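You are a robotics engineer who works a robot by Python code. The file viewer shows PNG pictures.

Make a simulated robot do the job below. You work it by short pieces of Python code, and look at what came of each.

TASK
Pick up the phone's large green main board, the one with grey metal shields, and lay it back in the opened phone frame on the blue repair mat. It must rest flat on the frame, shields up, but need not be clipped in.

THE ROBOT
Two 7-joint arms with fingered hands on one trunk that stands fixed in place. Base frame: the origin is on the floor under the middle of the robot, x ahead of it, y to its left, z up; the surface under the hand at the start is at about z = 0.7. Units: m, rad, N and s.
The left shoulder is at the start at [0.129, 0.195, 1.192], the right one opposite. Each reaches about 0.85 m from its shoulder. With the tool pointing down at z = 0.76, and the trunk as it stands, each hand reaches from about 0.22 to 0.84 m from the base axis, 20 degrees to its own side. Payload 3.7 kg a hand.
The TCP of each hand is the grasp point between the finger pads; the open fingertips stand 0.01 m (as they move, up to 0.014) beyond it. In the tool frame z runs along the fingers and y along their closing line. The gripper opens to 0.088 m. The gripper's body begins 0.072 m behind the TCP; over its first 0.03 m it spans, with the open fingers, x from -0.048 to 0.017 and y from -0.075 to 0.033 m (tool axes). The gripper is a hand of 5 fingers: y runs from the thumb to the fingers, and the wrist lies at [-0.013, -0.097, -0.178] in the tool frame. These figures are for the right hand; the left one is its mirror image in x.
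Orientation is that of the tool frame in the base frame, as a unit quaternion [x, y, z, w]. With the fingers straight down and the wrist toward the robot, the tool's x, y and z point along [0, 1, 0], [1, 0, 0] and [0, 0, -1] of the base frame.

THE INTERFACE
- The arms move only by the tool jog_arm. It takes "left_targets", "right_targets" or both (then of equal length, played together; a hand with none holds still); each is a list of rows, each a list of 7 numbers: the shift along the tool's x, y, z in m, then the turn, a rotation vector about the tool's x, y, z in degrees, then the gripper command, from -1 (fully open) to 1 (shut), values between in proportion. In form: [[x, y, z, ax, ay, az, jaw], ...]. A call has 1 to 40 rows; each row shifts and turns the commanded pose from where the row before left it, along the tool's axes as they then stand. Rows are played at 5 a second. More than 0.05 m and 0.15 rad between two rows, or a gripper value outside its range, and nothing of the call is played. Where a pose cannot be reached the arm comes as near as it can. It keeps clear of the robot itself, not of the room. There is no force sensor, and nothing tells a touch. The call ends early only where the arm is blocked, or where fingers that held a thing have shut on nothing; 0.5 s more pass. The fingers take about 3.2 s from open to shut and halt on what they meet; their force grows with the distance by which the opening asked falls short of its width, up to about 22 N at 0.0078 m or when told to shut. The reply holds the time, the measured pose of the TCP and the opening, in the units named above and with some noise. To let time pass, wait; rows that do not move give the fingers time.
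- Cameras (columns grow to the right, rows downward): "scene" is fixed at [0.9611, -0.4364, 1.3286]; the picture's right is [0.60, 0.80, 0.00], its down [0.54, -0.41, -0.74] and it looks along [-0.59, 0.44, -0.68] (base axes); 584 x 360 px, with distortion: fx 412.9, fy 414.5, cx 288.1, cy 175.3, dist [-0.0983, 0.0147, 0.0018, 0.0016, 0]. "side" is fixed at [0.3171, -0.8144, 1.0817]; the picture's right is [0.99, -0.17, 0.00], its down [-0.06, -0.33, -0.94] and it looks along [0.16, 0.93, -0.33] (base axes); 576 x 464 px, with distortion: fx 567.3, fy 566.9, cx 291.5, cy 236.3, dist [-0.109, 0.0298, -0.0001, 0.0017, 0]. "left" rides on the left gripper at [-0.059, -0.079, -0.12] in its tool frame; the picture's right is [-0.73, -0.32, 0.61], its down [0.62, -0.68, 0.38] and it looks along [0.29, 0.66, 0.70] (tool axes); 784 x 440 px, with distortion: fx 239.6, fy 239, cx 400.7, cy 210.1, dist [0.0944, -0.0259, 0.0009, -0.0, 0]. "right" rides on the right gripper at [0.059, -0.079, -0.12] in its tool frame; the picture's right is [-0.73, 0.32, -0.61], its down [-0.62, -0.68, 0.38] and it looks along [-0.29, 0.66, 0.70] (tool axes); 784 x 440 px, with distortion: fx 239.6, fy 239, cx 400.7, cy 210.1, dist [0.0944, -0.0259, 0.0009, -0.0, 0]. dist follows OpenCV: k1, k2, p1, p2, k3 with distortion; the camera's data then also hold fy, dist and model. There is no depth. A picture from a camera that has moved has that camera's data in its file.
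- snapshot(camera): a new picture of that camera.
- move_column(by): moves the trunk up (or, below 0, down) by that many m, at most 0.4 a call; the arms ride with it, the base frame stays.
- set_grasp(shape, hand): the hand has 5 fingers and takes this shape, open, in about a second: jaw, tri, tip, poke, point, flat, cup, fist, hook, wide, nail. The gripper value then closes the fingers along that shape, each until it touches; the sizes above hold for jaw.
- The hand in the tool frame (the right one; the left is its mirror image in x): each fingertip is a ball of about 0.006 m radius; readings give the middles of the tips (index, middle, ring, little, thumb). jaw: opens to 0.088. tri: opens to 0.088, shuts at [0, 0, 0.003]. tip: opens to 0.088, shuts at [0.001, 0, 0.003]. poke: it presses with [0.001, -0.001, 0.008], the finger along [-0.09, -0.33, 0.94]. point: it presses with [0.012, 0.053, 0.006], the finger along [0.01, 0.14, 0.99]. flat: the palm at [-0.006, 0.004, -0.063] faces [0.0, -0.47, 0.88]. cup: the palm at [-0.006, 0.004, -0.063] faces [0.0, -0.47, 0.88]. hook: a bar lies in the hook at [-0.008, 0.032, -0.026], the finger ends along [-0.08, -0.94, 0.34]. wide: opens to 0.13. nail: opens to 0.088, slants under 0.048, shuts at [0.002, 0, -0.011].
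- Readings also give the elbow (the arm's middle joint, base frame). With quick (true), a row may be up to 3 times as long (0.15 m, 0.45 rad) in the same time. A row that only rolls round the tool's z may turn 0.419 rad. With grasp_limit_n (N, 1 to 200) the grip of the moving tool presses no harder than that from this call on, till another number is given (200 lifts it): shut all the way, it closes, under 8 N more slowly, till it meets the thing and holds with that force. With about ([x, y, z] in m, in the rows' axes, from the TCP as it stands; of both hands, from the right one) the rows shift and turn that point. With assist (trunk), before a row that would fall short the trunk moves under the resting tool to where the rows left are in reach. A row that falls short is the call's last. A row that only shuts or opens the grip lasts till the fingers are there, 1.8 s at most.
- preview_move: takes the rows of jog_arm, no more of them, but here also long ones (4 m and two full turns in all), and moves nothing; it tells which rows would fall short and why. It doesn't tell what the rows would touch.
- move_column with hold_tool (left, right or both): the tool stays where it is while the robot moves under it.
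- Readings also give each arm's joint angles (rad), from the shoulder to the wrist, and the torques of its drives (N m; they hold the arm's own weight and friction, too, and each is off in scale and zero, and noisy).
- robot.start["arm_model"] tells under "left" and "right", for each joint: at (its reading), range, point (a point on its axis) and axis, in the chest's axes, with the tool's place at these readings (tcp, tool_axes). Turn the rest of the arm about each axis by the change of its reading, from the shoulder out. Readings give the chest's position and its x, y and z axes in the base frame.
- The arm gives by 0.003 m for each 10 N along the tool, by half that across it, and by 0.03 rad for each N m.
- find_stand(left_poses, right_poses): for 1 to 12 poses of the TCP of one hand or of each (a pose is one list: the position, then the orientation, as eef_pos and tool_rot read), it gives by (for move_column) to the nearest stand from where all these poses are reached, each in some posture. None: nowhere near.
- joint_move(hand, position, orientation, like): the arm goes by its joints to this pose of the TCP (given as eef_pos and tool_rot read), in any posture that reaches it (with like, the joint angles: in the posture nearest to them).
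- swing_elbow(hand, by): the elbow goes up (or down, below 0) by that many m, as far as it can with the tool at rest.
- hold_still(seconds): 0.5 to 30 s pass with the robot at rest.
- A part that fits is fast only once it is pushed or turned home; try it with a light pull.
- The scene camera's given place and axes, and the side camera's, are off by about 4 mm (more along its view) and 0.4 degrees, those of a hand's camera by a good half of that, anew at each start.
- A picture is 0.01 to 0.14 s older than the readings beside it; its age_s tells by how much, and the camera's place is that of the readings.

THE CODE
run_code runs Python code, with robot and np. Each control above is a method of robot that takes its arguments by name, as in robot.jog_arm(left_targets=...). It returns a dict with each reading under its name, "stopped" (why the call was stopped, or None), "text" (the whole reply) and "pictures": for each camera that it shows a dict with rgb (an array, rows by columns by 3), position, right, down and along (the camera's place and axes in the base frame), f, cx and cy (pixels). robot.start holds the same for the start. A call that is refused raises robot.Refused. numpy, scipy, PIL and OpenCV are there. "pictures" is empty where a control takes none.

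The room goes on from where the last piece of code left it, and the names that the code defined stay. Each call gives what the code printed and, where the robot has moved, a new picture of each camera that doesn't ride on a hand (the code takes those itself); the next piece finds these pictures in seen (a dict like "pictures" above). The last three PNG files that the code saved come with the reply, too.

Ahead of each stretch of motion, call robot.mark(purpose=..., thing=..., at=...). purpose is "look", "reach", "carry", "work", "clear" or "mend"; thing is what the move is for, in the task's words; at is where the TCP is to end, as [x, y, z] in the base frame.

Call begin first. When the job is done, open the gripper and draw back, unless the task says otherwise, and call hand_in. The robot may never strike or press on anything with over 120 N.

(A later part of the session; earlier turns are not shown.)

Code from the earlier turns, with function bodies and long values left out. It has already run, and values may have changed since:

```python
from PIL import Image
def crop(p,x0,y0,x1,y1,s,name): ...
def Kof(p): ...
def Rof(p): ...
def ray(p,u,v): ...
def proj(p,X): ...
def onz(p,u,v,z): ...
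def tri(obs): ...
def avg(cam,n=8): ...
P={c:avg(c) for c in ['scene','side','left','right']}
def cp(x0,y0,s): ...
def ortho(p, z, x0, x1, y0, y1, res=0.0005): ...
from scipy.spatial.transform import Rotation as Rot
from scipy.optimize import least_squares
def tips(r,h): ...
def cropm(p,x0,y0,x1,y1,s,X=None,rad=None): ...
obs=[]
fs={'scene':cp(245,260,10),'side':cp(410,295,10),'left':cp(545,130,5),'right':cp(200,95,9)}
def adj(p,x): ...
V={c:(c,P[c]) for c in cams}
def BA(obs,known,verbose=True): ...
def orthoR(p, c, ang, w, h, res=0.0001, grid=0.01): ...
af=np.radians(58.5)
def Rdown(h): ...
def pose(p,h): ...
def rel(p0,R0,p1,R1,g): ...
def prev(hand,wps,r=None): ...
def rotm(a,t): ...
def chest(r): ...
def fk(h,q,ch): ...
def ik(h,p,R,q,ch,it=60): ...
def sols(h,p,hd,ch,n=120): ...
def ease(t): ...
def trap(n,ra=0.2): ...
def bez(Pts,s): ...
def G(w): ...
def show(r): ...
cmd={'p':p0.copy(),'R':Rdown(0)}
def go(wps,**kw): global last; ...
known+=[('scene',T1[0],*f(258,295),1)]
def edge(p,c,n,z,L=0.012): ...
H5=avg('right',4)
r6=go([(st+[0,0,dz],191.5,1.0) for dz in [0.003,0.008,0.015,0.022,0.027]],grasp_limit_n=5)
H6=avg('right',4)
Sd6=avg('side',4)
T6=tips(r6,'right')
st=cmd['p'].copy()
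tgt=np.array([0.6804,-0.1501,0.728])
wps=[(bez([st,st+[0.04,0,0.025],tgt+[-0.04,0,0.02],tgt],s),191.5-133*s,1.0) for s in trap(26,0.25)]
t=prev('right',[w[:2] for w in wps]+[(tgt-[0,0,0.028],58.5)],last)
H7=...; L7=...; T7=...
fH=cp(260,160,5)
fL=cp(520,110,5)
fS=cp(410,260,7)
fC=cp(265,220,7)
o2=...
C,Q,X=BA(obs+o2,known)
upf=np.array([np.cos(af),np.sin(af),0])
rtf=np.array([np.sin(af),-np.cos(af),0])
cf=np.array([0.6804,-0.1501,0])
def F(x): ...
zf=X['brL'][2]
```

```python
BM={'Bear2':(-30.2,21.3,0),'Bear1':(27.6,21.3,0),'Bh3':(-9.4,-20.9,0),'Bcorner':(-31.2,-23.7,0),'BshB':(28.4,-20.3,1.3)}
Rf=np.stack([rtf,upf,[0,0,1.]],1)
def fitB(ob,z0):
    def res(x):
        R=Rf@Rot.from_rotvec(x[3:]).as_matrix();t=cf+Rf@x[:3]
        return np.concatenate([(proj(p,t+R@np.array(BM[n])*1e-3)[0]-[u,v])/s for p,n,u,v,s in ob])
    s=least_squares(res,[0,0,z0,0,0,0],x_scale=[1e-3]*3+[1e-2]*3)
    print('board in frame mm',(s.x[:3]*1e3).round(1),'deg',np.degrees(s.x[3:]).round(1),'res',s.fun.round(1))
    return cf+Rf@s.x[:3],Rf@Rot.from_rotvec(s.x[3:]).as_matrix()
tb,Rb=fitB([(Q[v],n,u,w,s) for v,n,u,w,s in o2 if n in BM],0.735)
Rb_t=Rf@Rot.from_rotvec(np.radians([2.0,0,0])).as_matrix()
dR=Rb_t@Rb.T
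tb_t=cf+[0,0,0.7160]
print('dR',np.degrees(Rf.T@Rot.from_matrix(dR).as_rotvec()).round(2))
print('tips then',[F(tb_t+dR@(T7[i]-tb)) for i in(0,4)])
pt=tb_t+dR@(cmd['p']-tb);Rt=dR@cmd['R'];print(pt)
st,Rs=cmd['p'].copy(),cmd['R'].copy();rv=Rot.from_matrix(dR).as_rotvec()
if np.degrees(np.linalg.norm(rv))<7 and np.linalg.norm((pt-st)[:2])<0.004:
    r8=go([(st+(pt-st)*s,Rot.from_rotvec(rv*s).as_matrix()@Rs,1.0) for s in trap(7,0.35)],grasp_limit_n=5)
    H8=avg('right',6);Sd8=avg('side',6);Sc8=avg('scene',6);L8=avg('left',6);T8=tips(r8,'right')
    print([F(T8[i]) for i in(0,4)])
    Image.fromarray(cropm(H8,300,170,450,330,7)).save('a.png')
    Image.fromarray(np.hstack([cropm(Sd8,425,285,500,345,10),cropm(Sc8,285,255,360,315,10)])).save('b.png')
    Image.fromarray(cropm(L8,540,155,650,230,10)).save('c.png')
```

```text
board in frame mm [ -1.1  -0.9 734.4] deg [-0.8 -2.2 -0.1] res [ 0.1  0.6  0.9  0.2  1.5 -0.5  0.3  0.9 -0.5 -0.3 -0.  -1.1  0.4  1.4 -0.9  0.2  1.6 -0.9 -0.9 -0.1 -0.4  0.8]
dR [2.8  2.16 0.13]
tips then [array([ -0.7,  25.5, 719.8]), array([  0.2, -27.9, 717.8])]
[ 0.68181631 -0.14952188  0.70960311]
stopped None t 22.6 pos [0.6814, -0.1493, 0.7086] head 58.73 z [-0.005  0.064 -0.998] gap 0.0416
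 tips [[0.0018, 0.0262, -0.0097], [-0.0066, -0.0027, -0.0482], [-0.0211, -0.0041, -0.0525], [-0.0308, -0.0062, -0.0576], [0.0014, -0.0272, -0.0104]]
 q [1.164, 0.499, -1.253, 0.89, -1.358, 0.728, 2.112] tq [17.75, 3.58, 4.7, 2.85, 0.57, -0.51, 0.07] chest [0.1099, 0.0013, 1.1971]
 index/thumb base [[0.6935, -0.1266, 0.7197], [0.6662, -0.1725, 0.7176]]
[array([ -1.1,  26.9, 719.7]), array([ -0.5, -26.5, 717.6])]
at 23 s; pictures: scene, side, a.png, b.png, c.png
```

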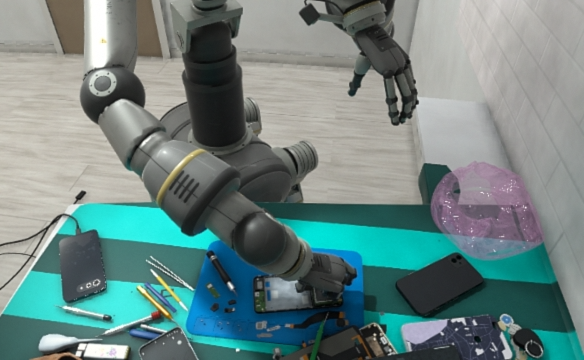

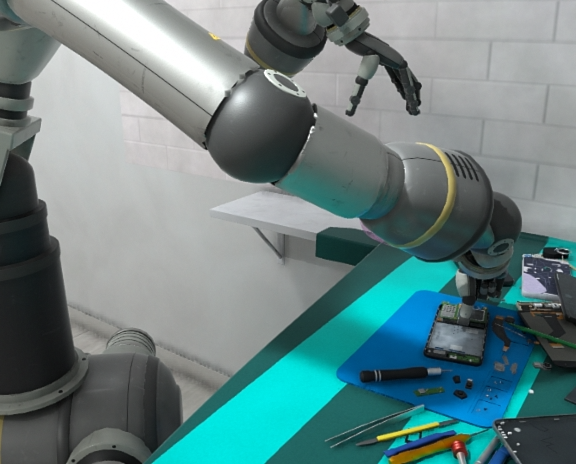

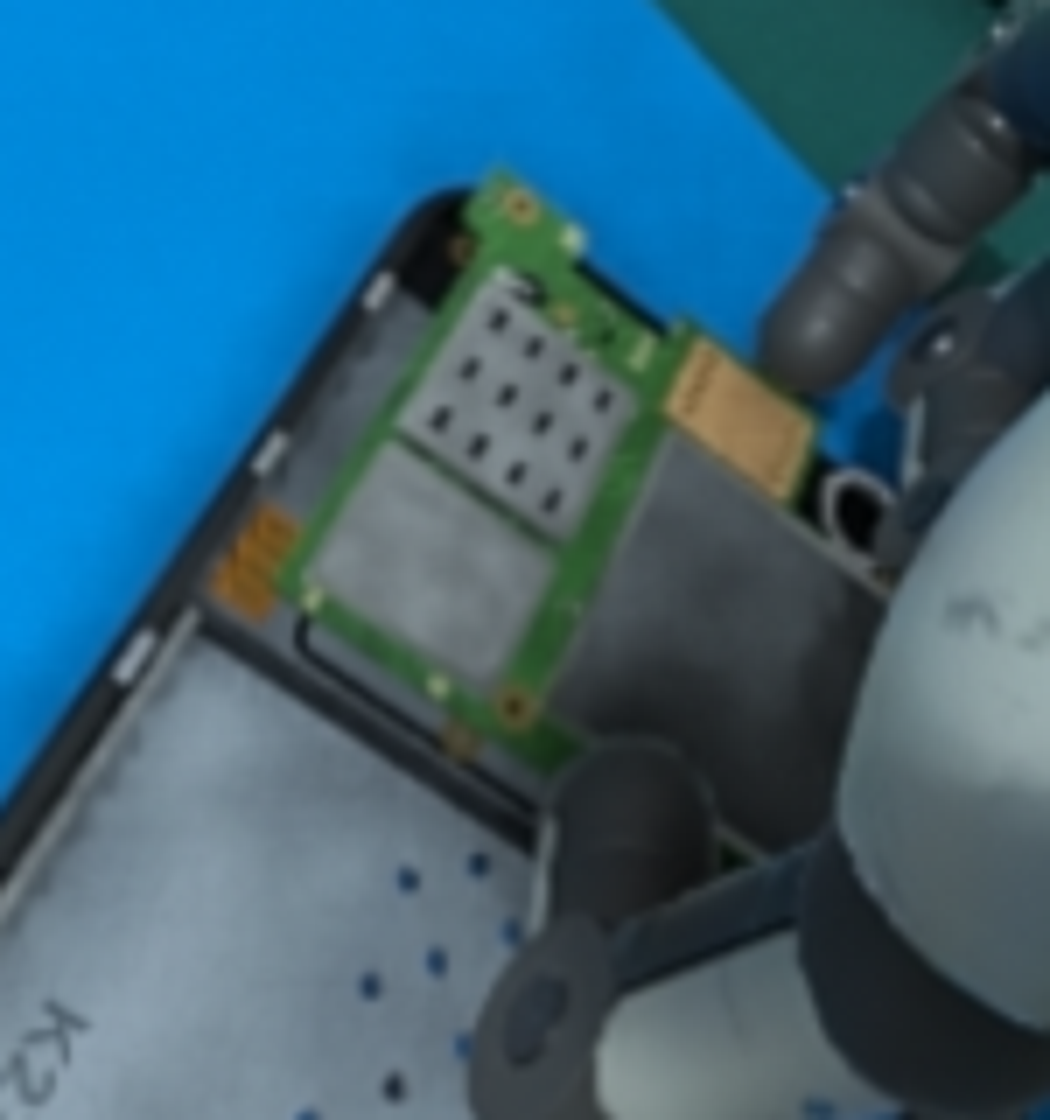

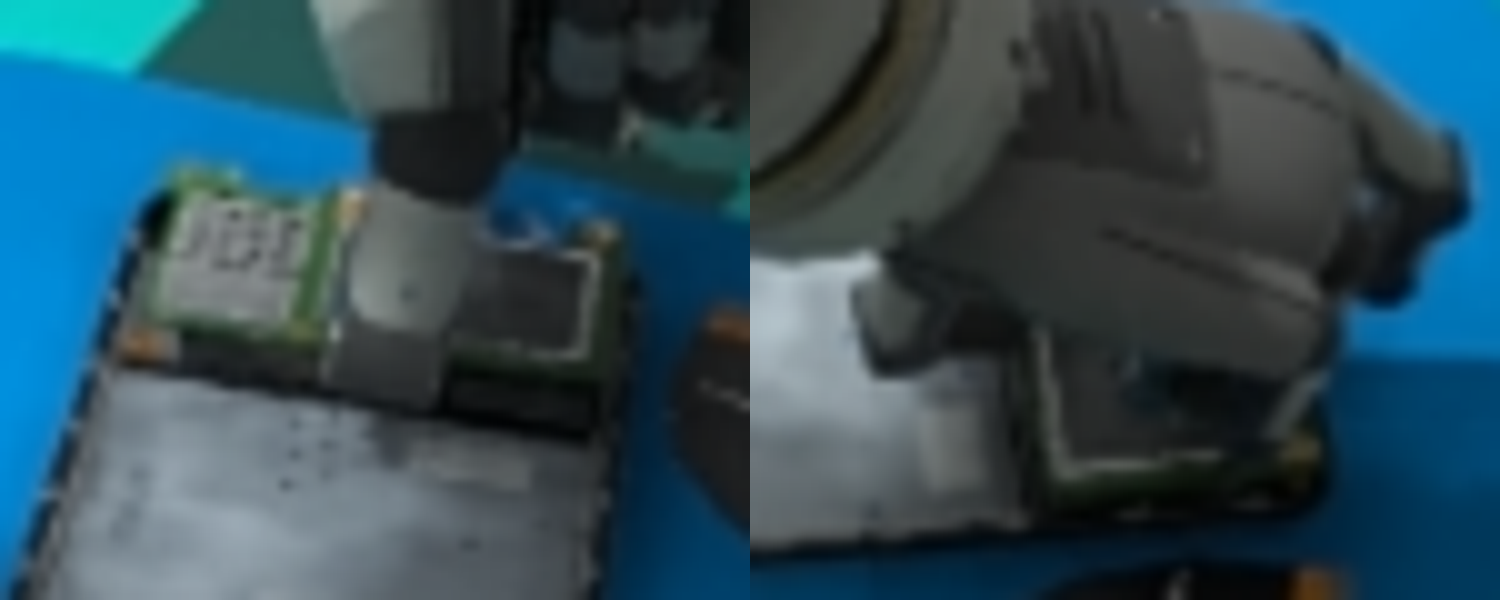

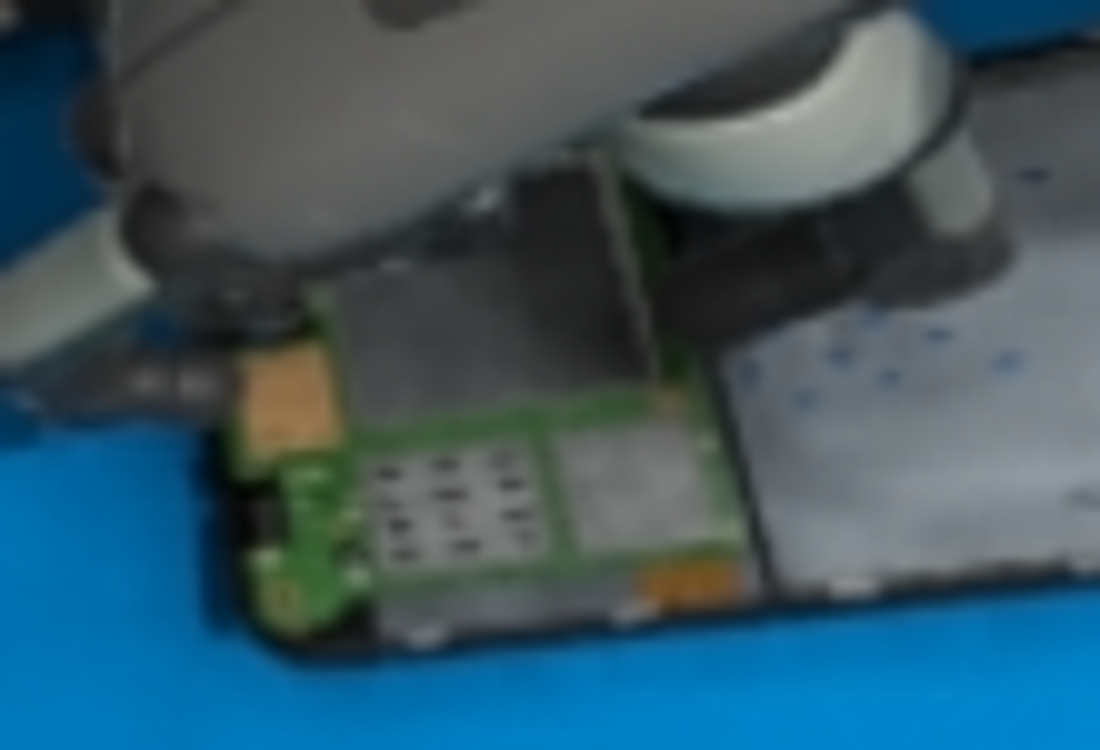

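```python
fH=cp(300,170,7);fL=cp(540,155,10);fS=cp(425,285,10);fC=cp(285,255,10)
def refine(p,kn):
    s=least_squares(lambda x:np.r_[np.concatenate([(proj(adj(p,x),X[n])[0]-uv)/0.3 for n,uv in kn]),x/np.array([.001,.001,.001,.002,.002,.002])],np.zeros(6),x_scale=1e-3)
    print('refine',(s.x*1e3).round(2),s.fun.round(1));return adj(p,s.x)
qH=refine(adj(H8,C['right']),[('brL',fH(463,248)),('b3',fH(460,740)),('h1',fH(408,880)),('h2',fH(479,864)),('h4',fH(436,962)),('h5',fH(371,986)),('h7',fH(394,1087))])
qL=refine(adj(L8,C['left']),[('h1',fL(805,398)),('h2',fL(750,373)),('h4',fL(839,355)),('h5',fL(890,376)),('h7',fL(938,335)),('h8',fL(1009,362)),('h9',fL(1033,176))])
ob=[(qH,'Bear2',*fH(519,205),.4),(qH,'Bh3',*fH(514,705),.4),(qH,'Bcorner',*fH(274,588),.6),(qL,'Bear2',*fL(286,598),.4),(qL,'Bh3',*fL(668,401),.4),(Q['side'],'Bear1',*fS(600,231),.4),(Q['side'],'Bear2',*fS(190,178),.6),(Q['side'],'BshB',*fS(583,358),.4),(Q['scene'],'Bear1',*fC(550,452),.5),(Q['scene'],'BshB',*fC(310,470),.4)]
tb,Rb=fitB(ob,0.716)
```

```text
refine [ 0.96 -0.87  0.01  0.03 -1.74 -1.96] [ 2.   0.6  0.4 -1.6 -0.5 -0.8 -1.2  1.1  0.1 -0.1 -0.4 -0.   0.1  0.7  1.  -0.9  0.   0.  -0.9 -1. ]
refine [-0.07  0.1  -0.04  0.15  0.03  0.06] [-0.4  0.2  0.6 -0.5 -0.5  0.8  0.   1.   0.5 -0.2 -0.2 -0.6 -0.1 -0.6 -0.1  0.1 -0.   0.1  0.   0. ]
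board in frame mm [  0.    0.2 715.2] deg [ 1.8 -0.8 -0. ] res [-0.9  0.3  0.2  0.4 -0.7 -1.4 -0.6 -0.8  0.5 -0.7 -0.1 -0.2  0.6 -0.6  0.6  0.3  1.  -0.9 -0.2  0.9]
at 23 s; pictures: none, as the robot has not moved
```

```python
st=cmd['p'].copy();Rk=cmd['R'].copy();pt=st+[0,0,-0.0032]-0.0002*upf
r9=go([(st+(pt-st)*s,Rk,1.0) for s in[0.45,0.8,1]],grasp_limit_n=5)
H9=avg('right',4);Sd9=avg('side',4);L9=avg('left',4);T9=tips(r9,'right')
print([F(T9[i]) for i in(0,4)])
Image.fromarray(cropm(H9,300,170,450,330,7)).save('a.png')
Image.fromarray(np.hstack([cropm(Sd8,425,285,500,345,10),cropm(Sd9,425,285,500,345,10)])).save('b.png')
Image.fromarray(cropm(L9,540,155,650,230,10)).save('c.png')
```

```text
stopped None t 23.4 pos [0.6819, -0.1502, 0.7066] head 58.73 z [-0.005  0.064 -0.998] gap 0.0416
 tips [[0.0018, 0.0262, -0.0097], [-0.0066, -0.0027, -0.0482], [-0.0211, -0.0041, -0.0525], [-0.0308, -0.0062, -0.0576], [0.0014, -0.0272, -0.0104]]
 q [1.162, 0.496, -1.25, 0.881, -1.356, 0.728, 2.103] tq [17.75, 3.33, 4.8, 2.63, 0.54, -0.4, 0.0] chest [0.1098, 0.0013, 1.1971]
 index/thumb base [[0.694, -0.1275, 0.7177], [0.6667, -0.1734, 0.7156]]
[array([ -0.2,  26.4, 717.7]), array([  0.4, -27. , 715.6])]
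at 23 s; pictures: scene, side, a.png, b.png, c.png
```

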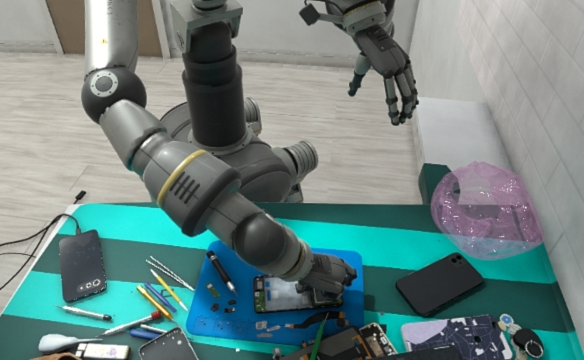

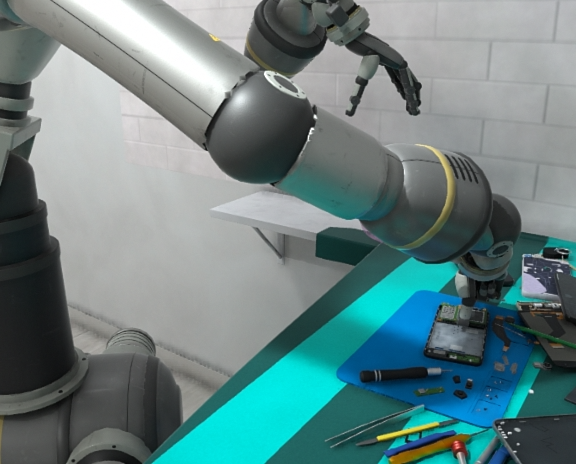

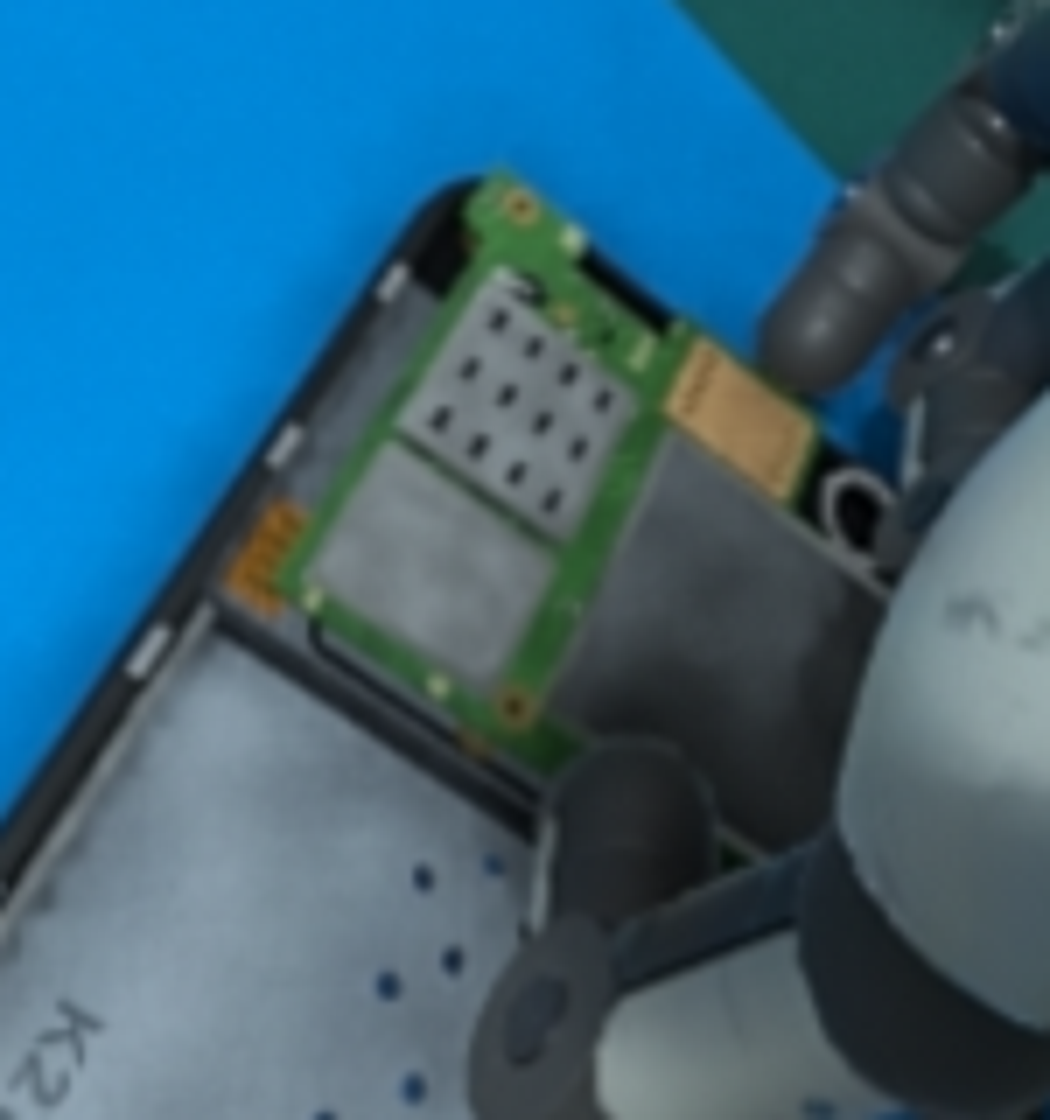

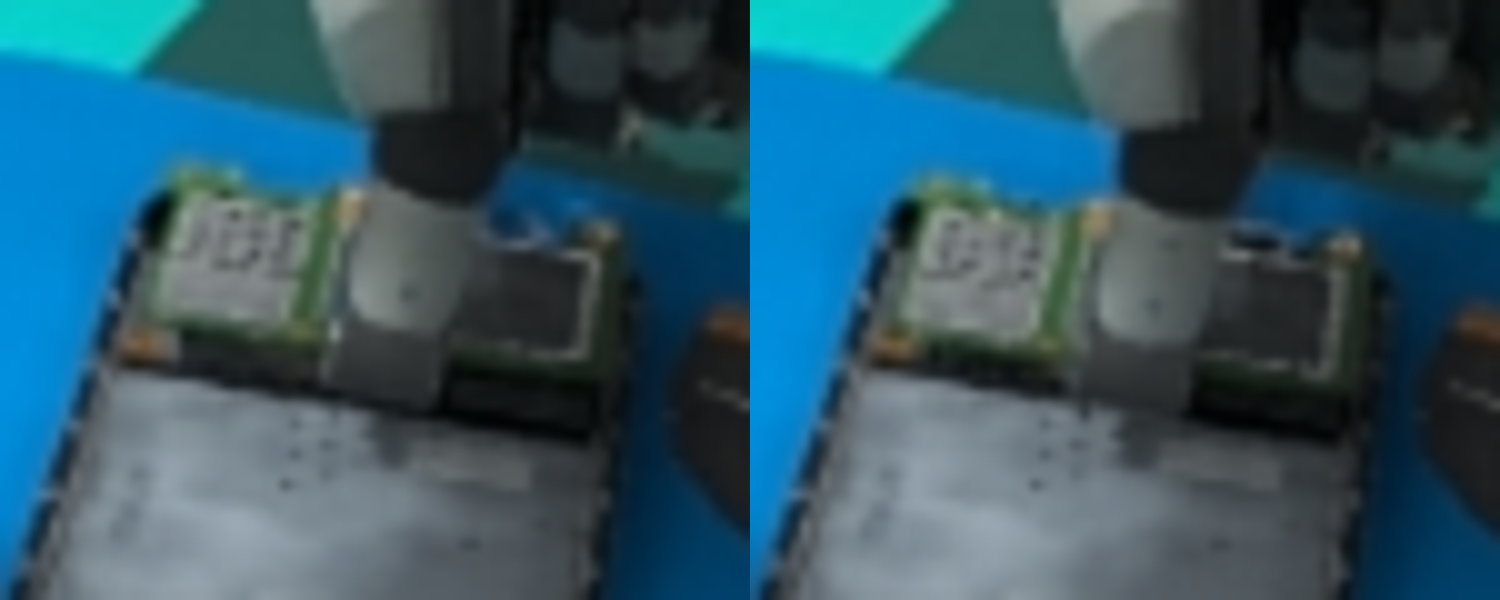

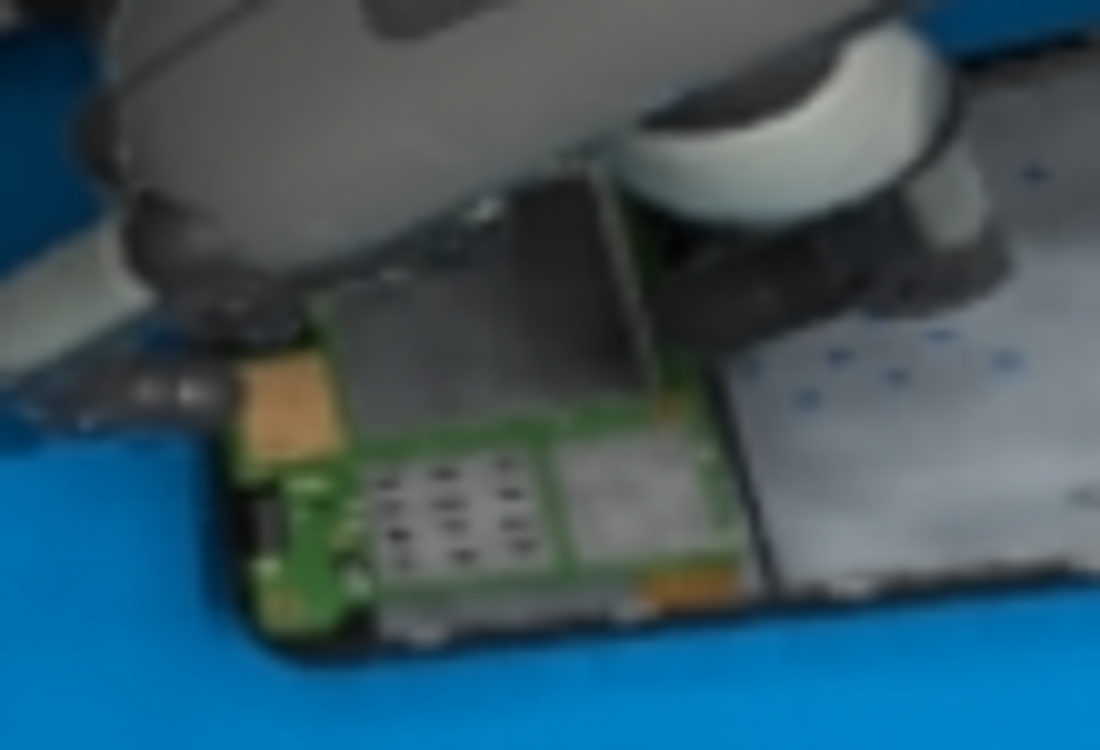

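```python
pt=cmd['p']+[0,0,-0.001]
r10=go([(pt,Rk,1.0)],grasp_limit_n=5)
robot.mark(purpose='clear',thing="the phone's large green main board",at=[0.66,-0.18,0.82])
r11=go([(pt,Rk,G(0.0485)),(pt,Rk,G(0.0485))])
H11=avg('right',4);Sd11=avg('side',4);L11=avg('left',4);T11=tips(r11,'right')
print([F(T11[i]) for i in(0,4)])
Image.fromarray(cropm(H11,300,170,450,330,7)).save('a.png')
Image.fromarray(np.hstack([cropm(Sd9,425,285,500,345,10),cropm(Sd11,425,285,500,345,10)])).save('b.png')
Image.fromarray(cropm(L11,540,155,650,230,10)).save('c.png')
```

```text
stopped None t 23.8 pos [0.6805, -0.1493, 0.705] head 58.84 z [-0.005  0.064 -0.998] gap 0.0416
 tips [[0.0018, 0.0262, -0.0097], [-0.0066, -0.0027, -0.0482], [-0.0211, -0.0041, -0.0525], [-0.0308, -0.0062, -0.0576], [0.0014, -0.0272, -0.0104]]
 q [1.161, 0.492, -1.25, 0.876, -1.354, 0.728, 2.098] tq [17.78, 3.39, 4.85, 2.87, 0.59, -0.35, 0.07] chest [0.1099, 0.0013, 1.1971]
 index/thumb base [[0.6925, -0.1266, 0.7161], [0.6653, -0.1725, 0.714]]
stopped None t 25.2 pos [0.6807, -0.1496, 0.7052] head 58.73 z [-0.005  0.064 -0.998] gap 0.0478
 tips [[0.0, 0.0302, -0.0098], [-0.0067, -0.0028, -0.04], [-0.0203, -0.0043, -0.0479], [-0.0315, -0.0071, -0.0538], [0.0006, -0.0302, -0.0114]]
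 q [1.161, 0.492, -1.25, 0.876, -1.354, 0.726, 2.098] tq [17.95, 3.74, 4.73, 2.63, 0.49, -0.33, 0.09] chest [0.1098, 0.0013, 1.1971]
 index/thumb base [[0.6964, -0.1244, 0.7165], [0.6646, -0.1758, 0.715]]
[array([  0.2,  30.2, 716.5]), array([ -0.1, -30.2, 715. ])]
at 25 s; pictures: scene, side, a.png, b.png, c.png
```

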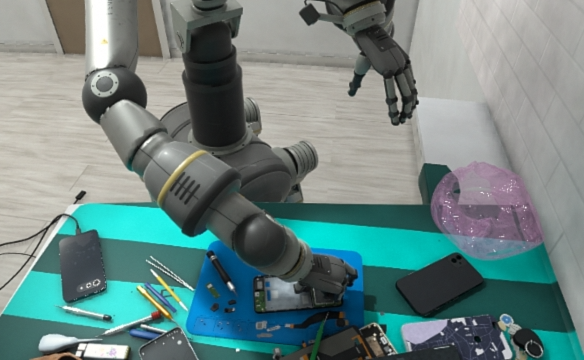

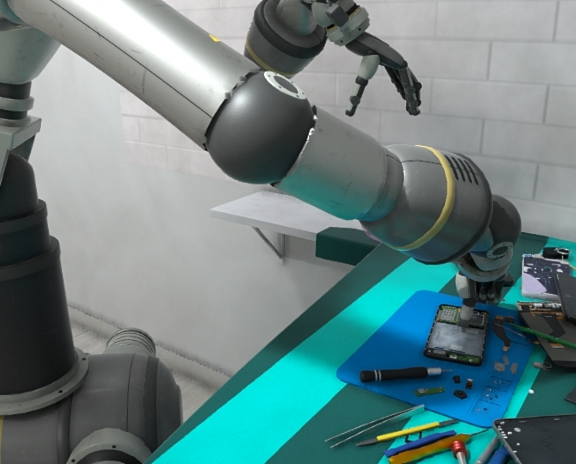

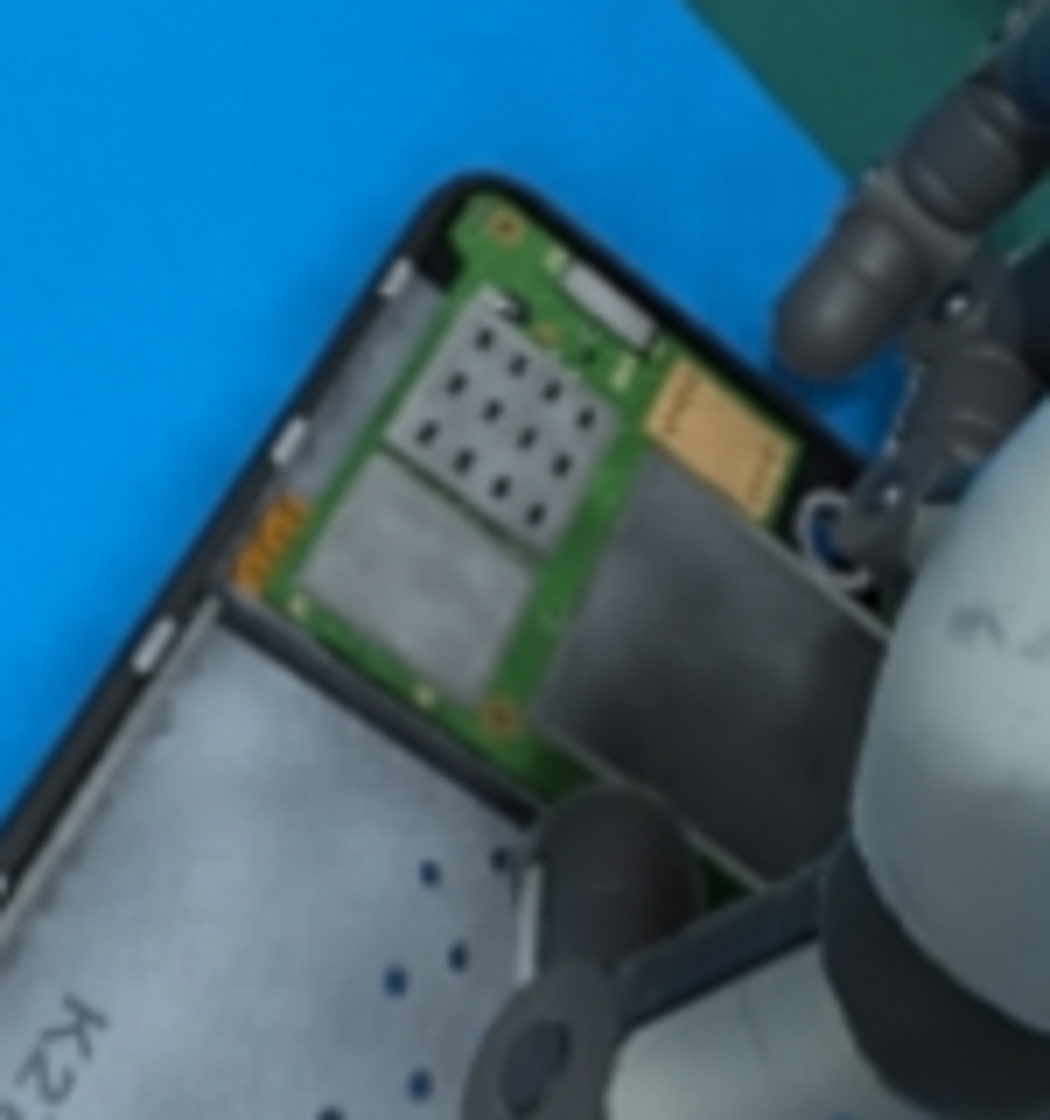

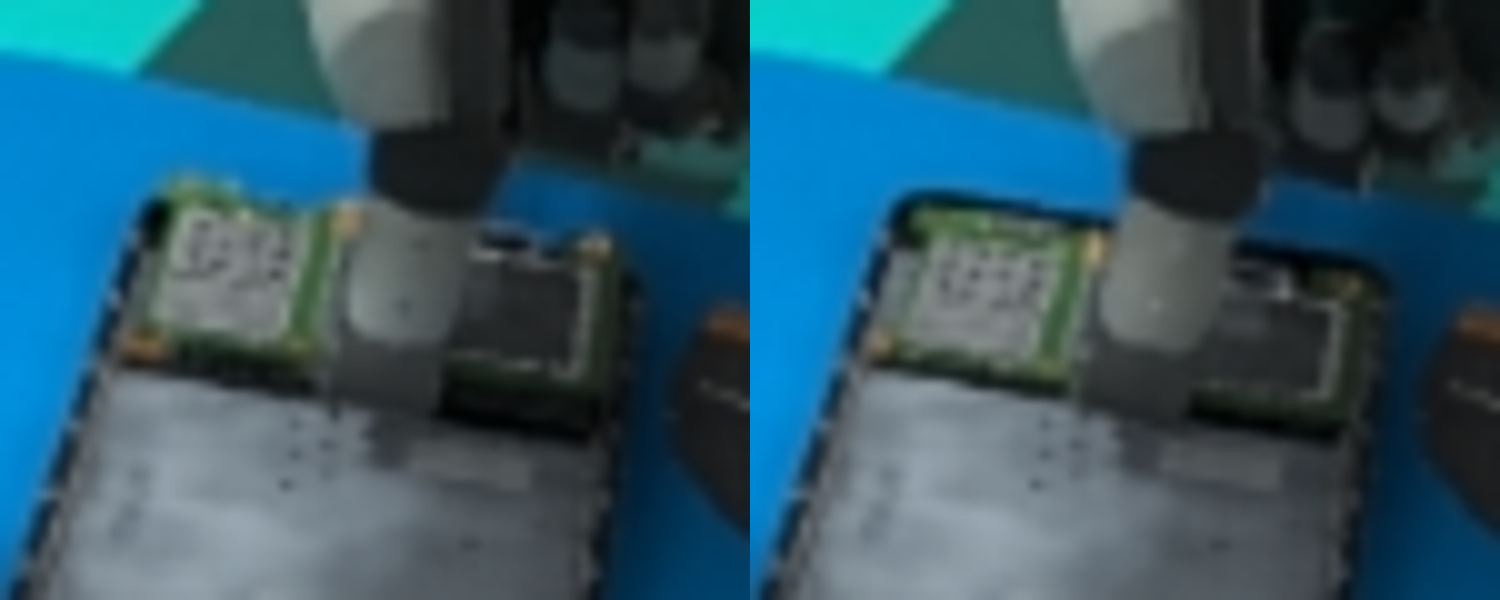

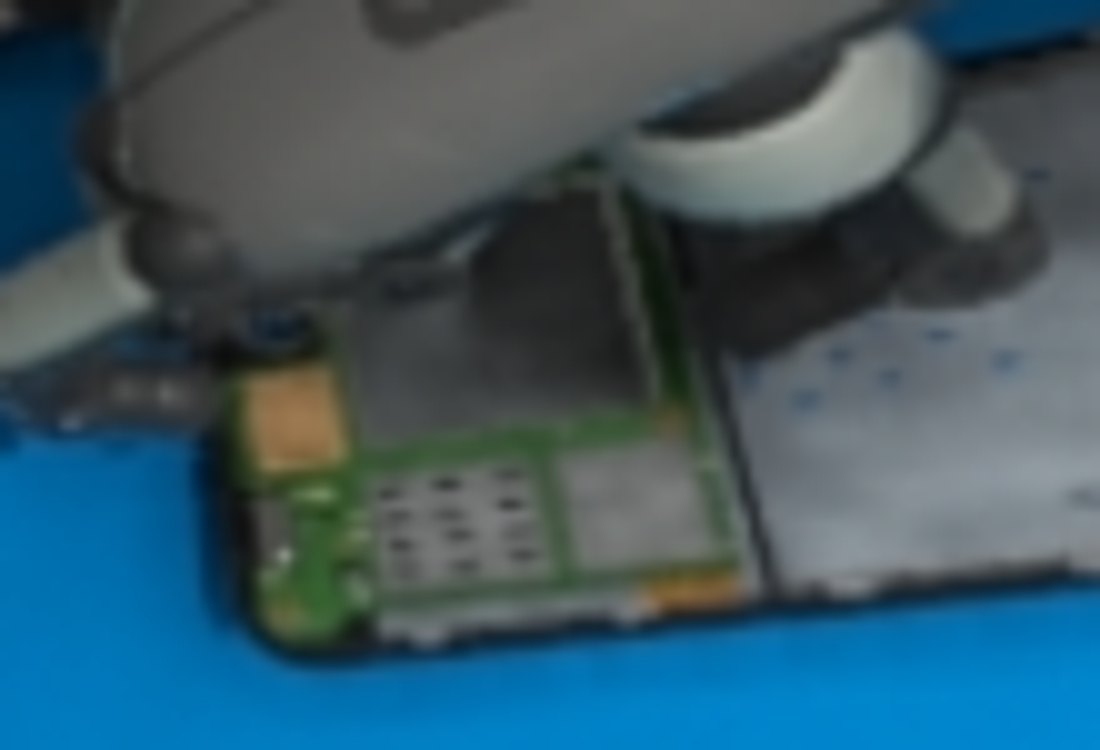

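```python
st=cmd['p'].copy();end=np.array([0.62,-0.22,0.83])
robot.mark(purpose='clear',thing="the phone's large green main board",at=end.tolist())
wps=[]
for s in trap(12,0.3):
    p=bez([st,st+[0,0,0.08],end],s)
    wps.append((p,Rk,G(0.0485+(0.088-0.0485)*float(np.clip((p[2]-st[2]-0.012)/0.07,0,1)))))
wps=[(p,R,max(-1.0,g)) for p,R,g in wps]
r12=go(wps)
H12=avg('right',6);Sd12=avg('side',6);Sc12=avg('scene',6);L12=avg('left',6)
vs=[adj(H12,C['right']),adj(L12,C['left']),adj(Sc12,C['scene']),adj(Sd12,C['side'])]
ims=[orthoR(p,cf+[0,0,0.7078],af,0.09,0.08,0.000125,0.005) for p in vs]
Image.fromarray(np.vstack([np.hstack(ims[:2]),np.hstack(ims[2:])])).save('a.png')
Image.fromarray(cropm(Sd12,410,290,505,375,10)).save('b.png')
Image.fromarray(np.vstack([P['scene']['rgb'][170:],Sc12['rgb'][170:]])).resize((1460,950),Image.BICUBIC).save('c.png')
```

```text
stopped None t 27.9 pos [0.6194, -0.2204, 0.83] head 58.74 z [-0.006  0.06  -0.998] gap 0.0833
 tips [[-0.0001, 0.0486, 0.0025], [-0.0067, -0.0028, -0.04], [-0.0209, -0.0059, -0.0469], [-0.0304, -0.0066, -0.0516], [-0.0004, -0.05, 0.0014]]
 q [1.262, 0.96, -1.307, 1.513, -1.407, 0.771, 2.428] tq [14.45, 5.08, 7.0, 1.96, 0.53, -0.43, -0.01] chest [0.1096, 0.0012, 1.1973]
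 index/thumb base [[0.6447, -0.1788, 0.8298], [0.5938, -0.2632, 0.8262]]
at 28 s; pictures: scene, side, a.png, b.png, c.png
```

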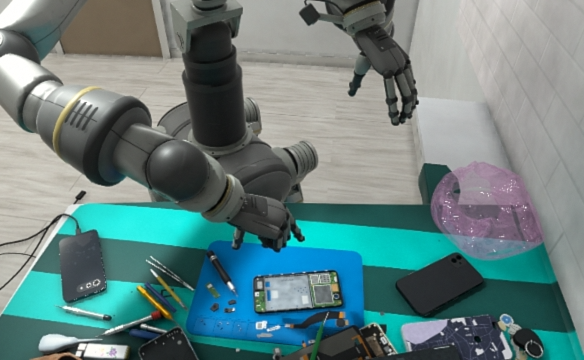

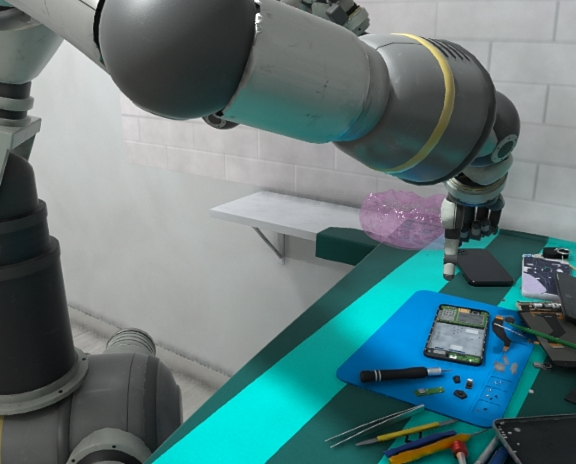

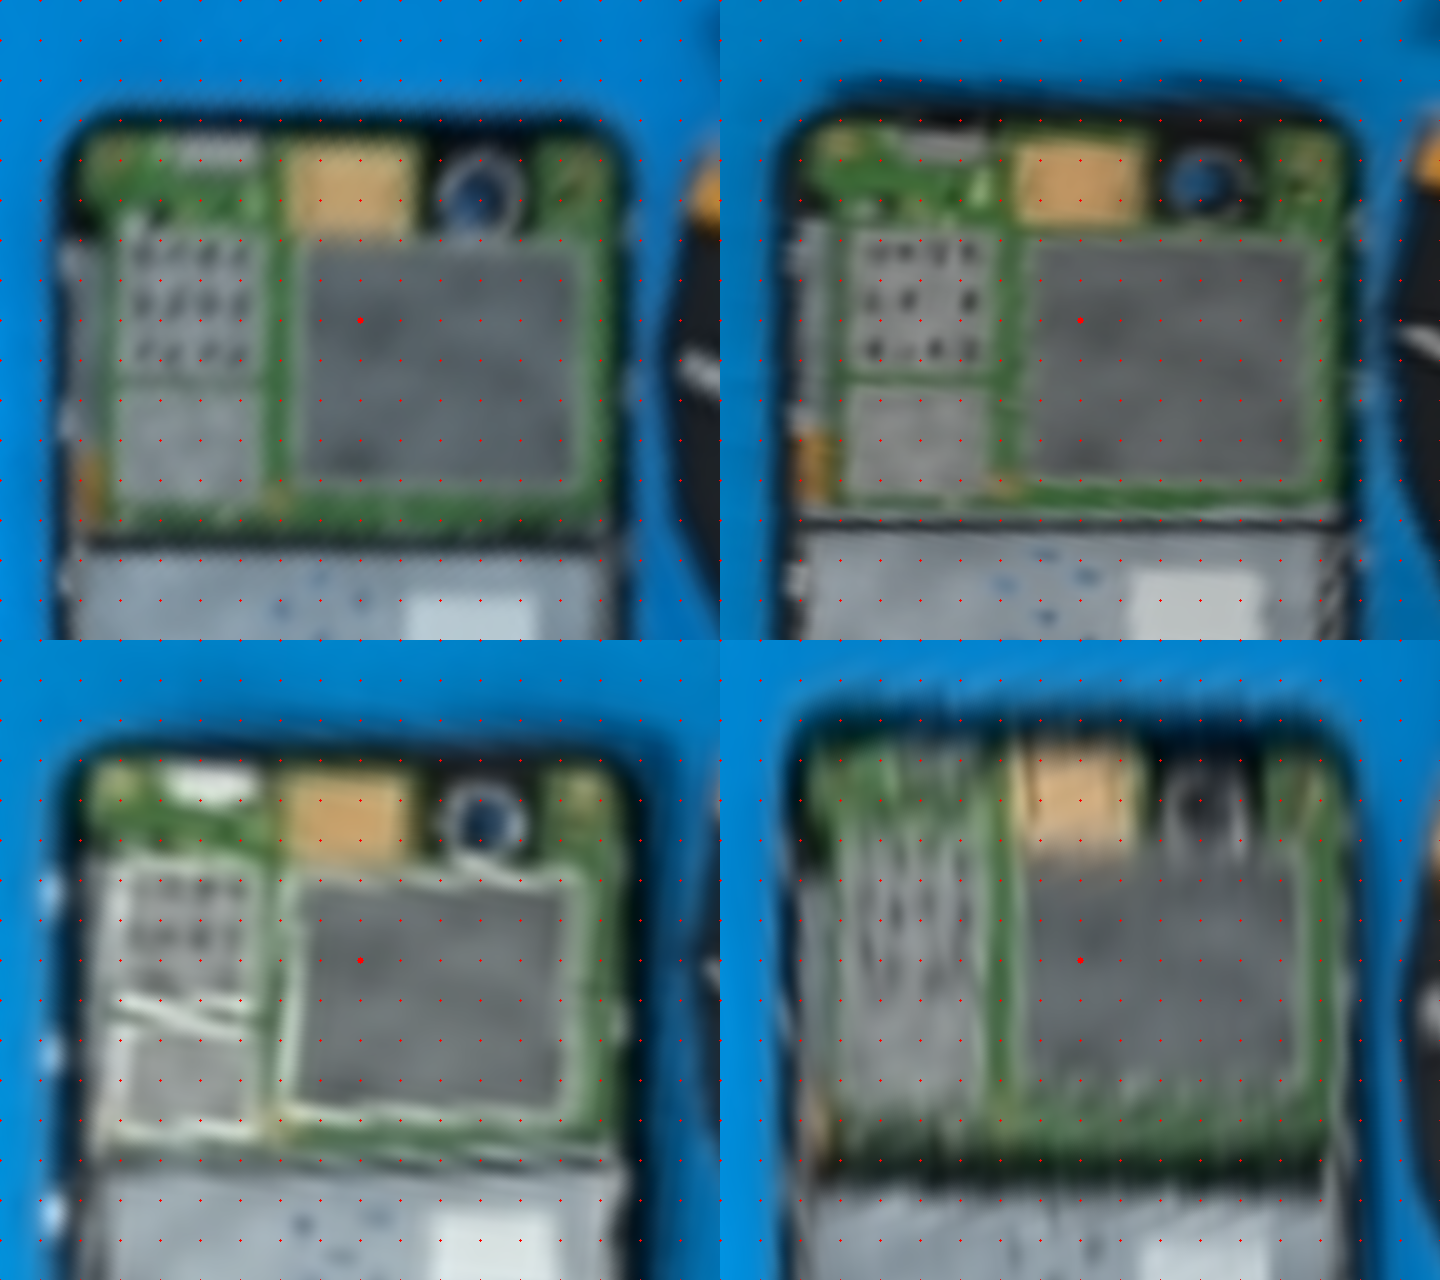

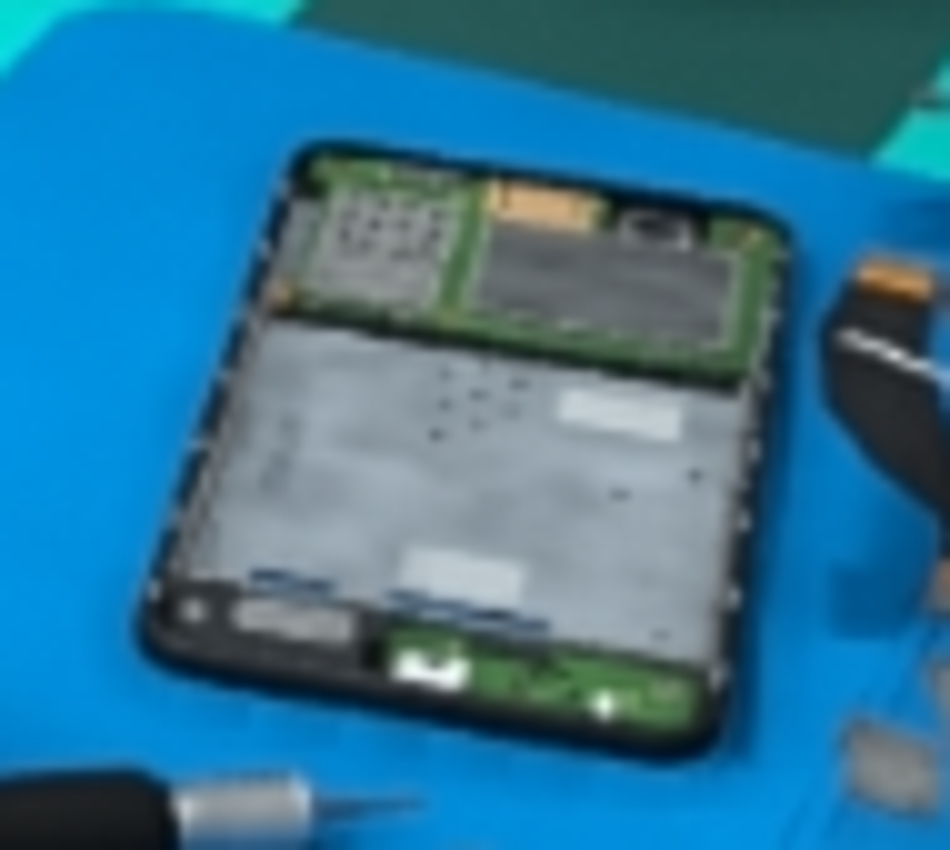

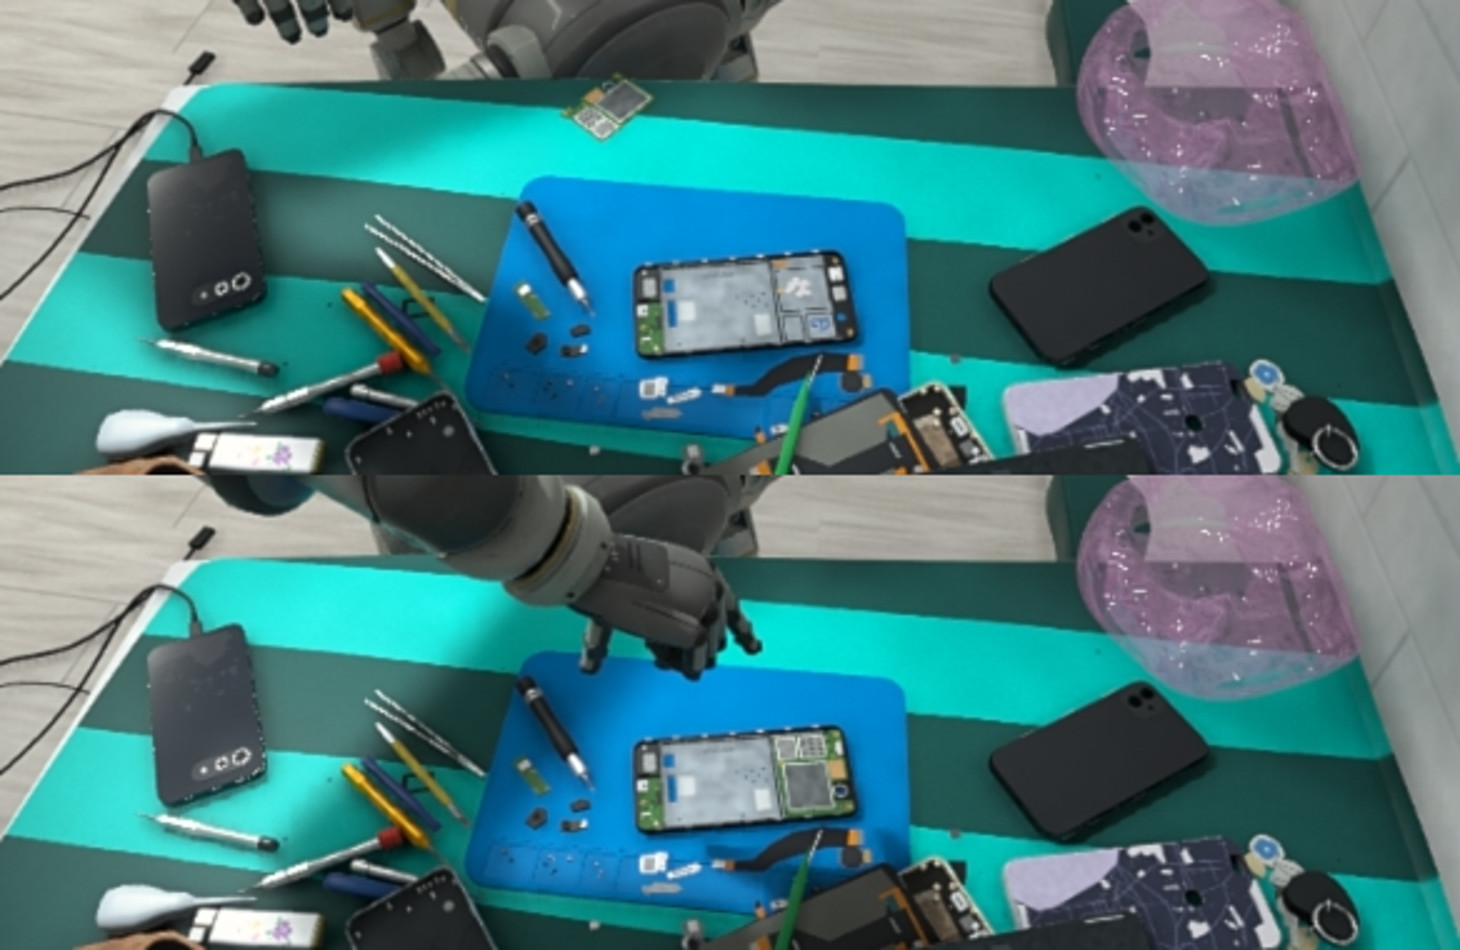

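```python
qH=refine(adj(H11,C['right']),[('h1',fH(430,873)),('h4',fH(459,957)),('h5',fH(395,980)),('h7',fH(420,1084))])
fS2=cp(410,290,10)
def fromO(p,x,y): return tuple(proj(p,cf+[0,0,0.7078]+(x-360)*0.000125*rtf+(320-y)*0.000125*upf)[0])
ob=[(qH,'Bear2',*fH(504,227),.5),(qH,'Bh3',*fH(500,716),.5),(vs[1],'Bear2',*fL(286,611),.4),(vs[1],'Bh3',*fL(671,419),.4),(vs[3],'Bear1',*fS2(745,236),.4),(vs[3],'Bear2',*fS2(337,167),.6),(vs[3],'Bh3',*fS2(446,320),.5),(vs[2],'Bear2',*fromO(vs[2],115,143),.5),(vs[2],'Bear1',*fromO(vs[2],582,150),.5),(vs[2],'Bh3',*fromO(vs[2],280,487),.5)]
_=fitB(ob,0.708)
```

```text
refine [ 0.21 -0.24 -0.53 -0.06 -0.18 -0.08] [ 0.3 -0.7  0.7 -0.2 -0.5  0.3 -0.4  0.5  0.2 -0.2 -0.5 -0.  -0.1 -0. ]
board in frame mm [  0.1   0.1 708.2] deg [-0.3  0.9 -0.7] res [-0.1 -0.2 -0.4  0.2  0.3  0.2 -0.2  0.1 -0.1 -0.1  0.8 -0.2  0.6 -0.6 -0.2  0.2 -0.1  0.3  0.4 -0. ]
at 28 s; pictures: none, as the robot has not moved
```

Request:
hand_in()

```text
Handed in.
```

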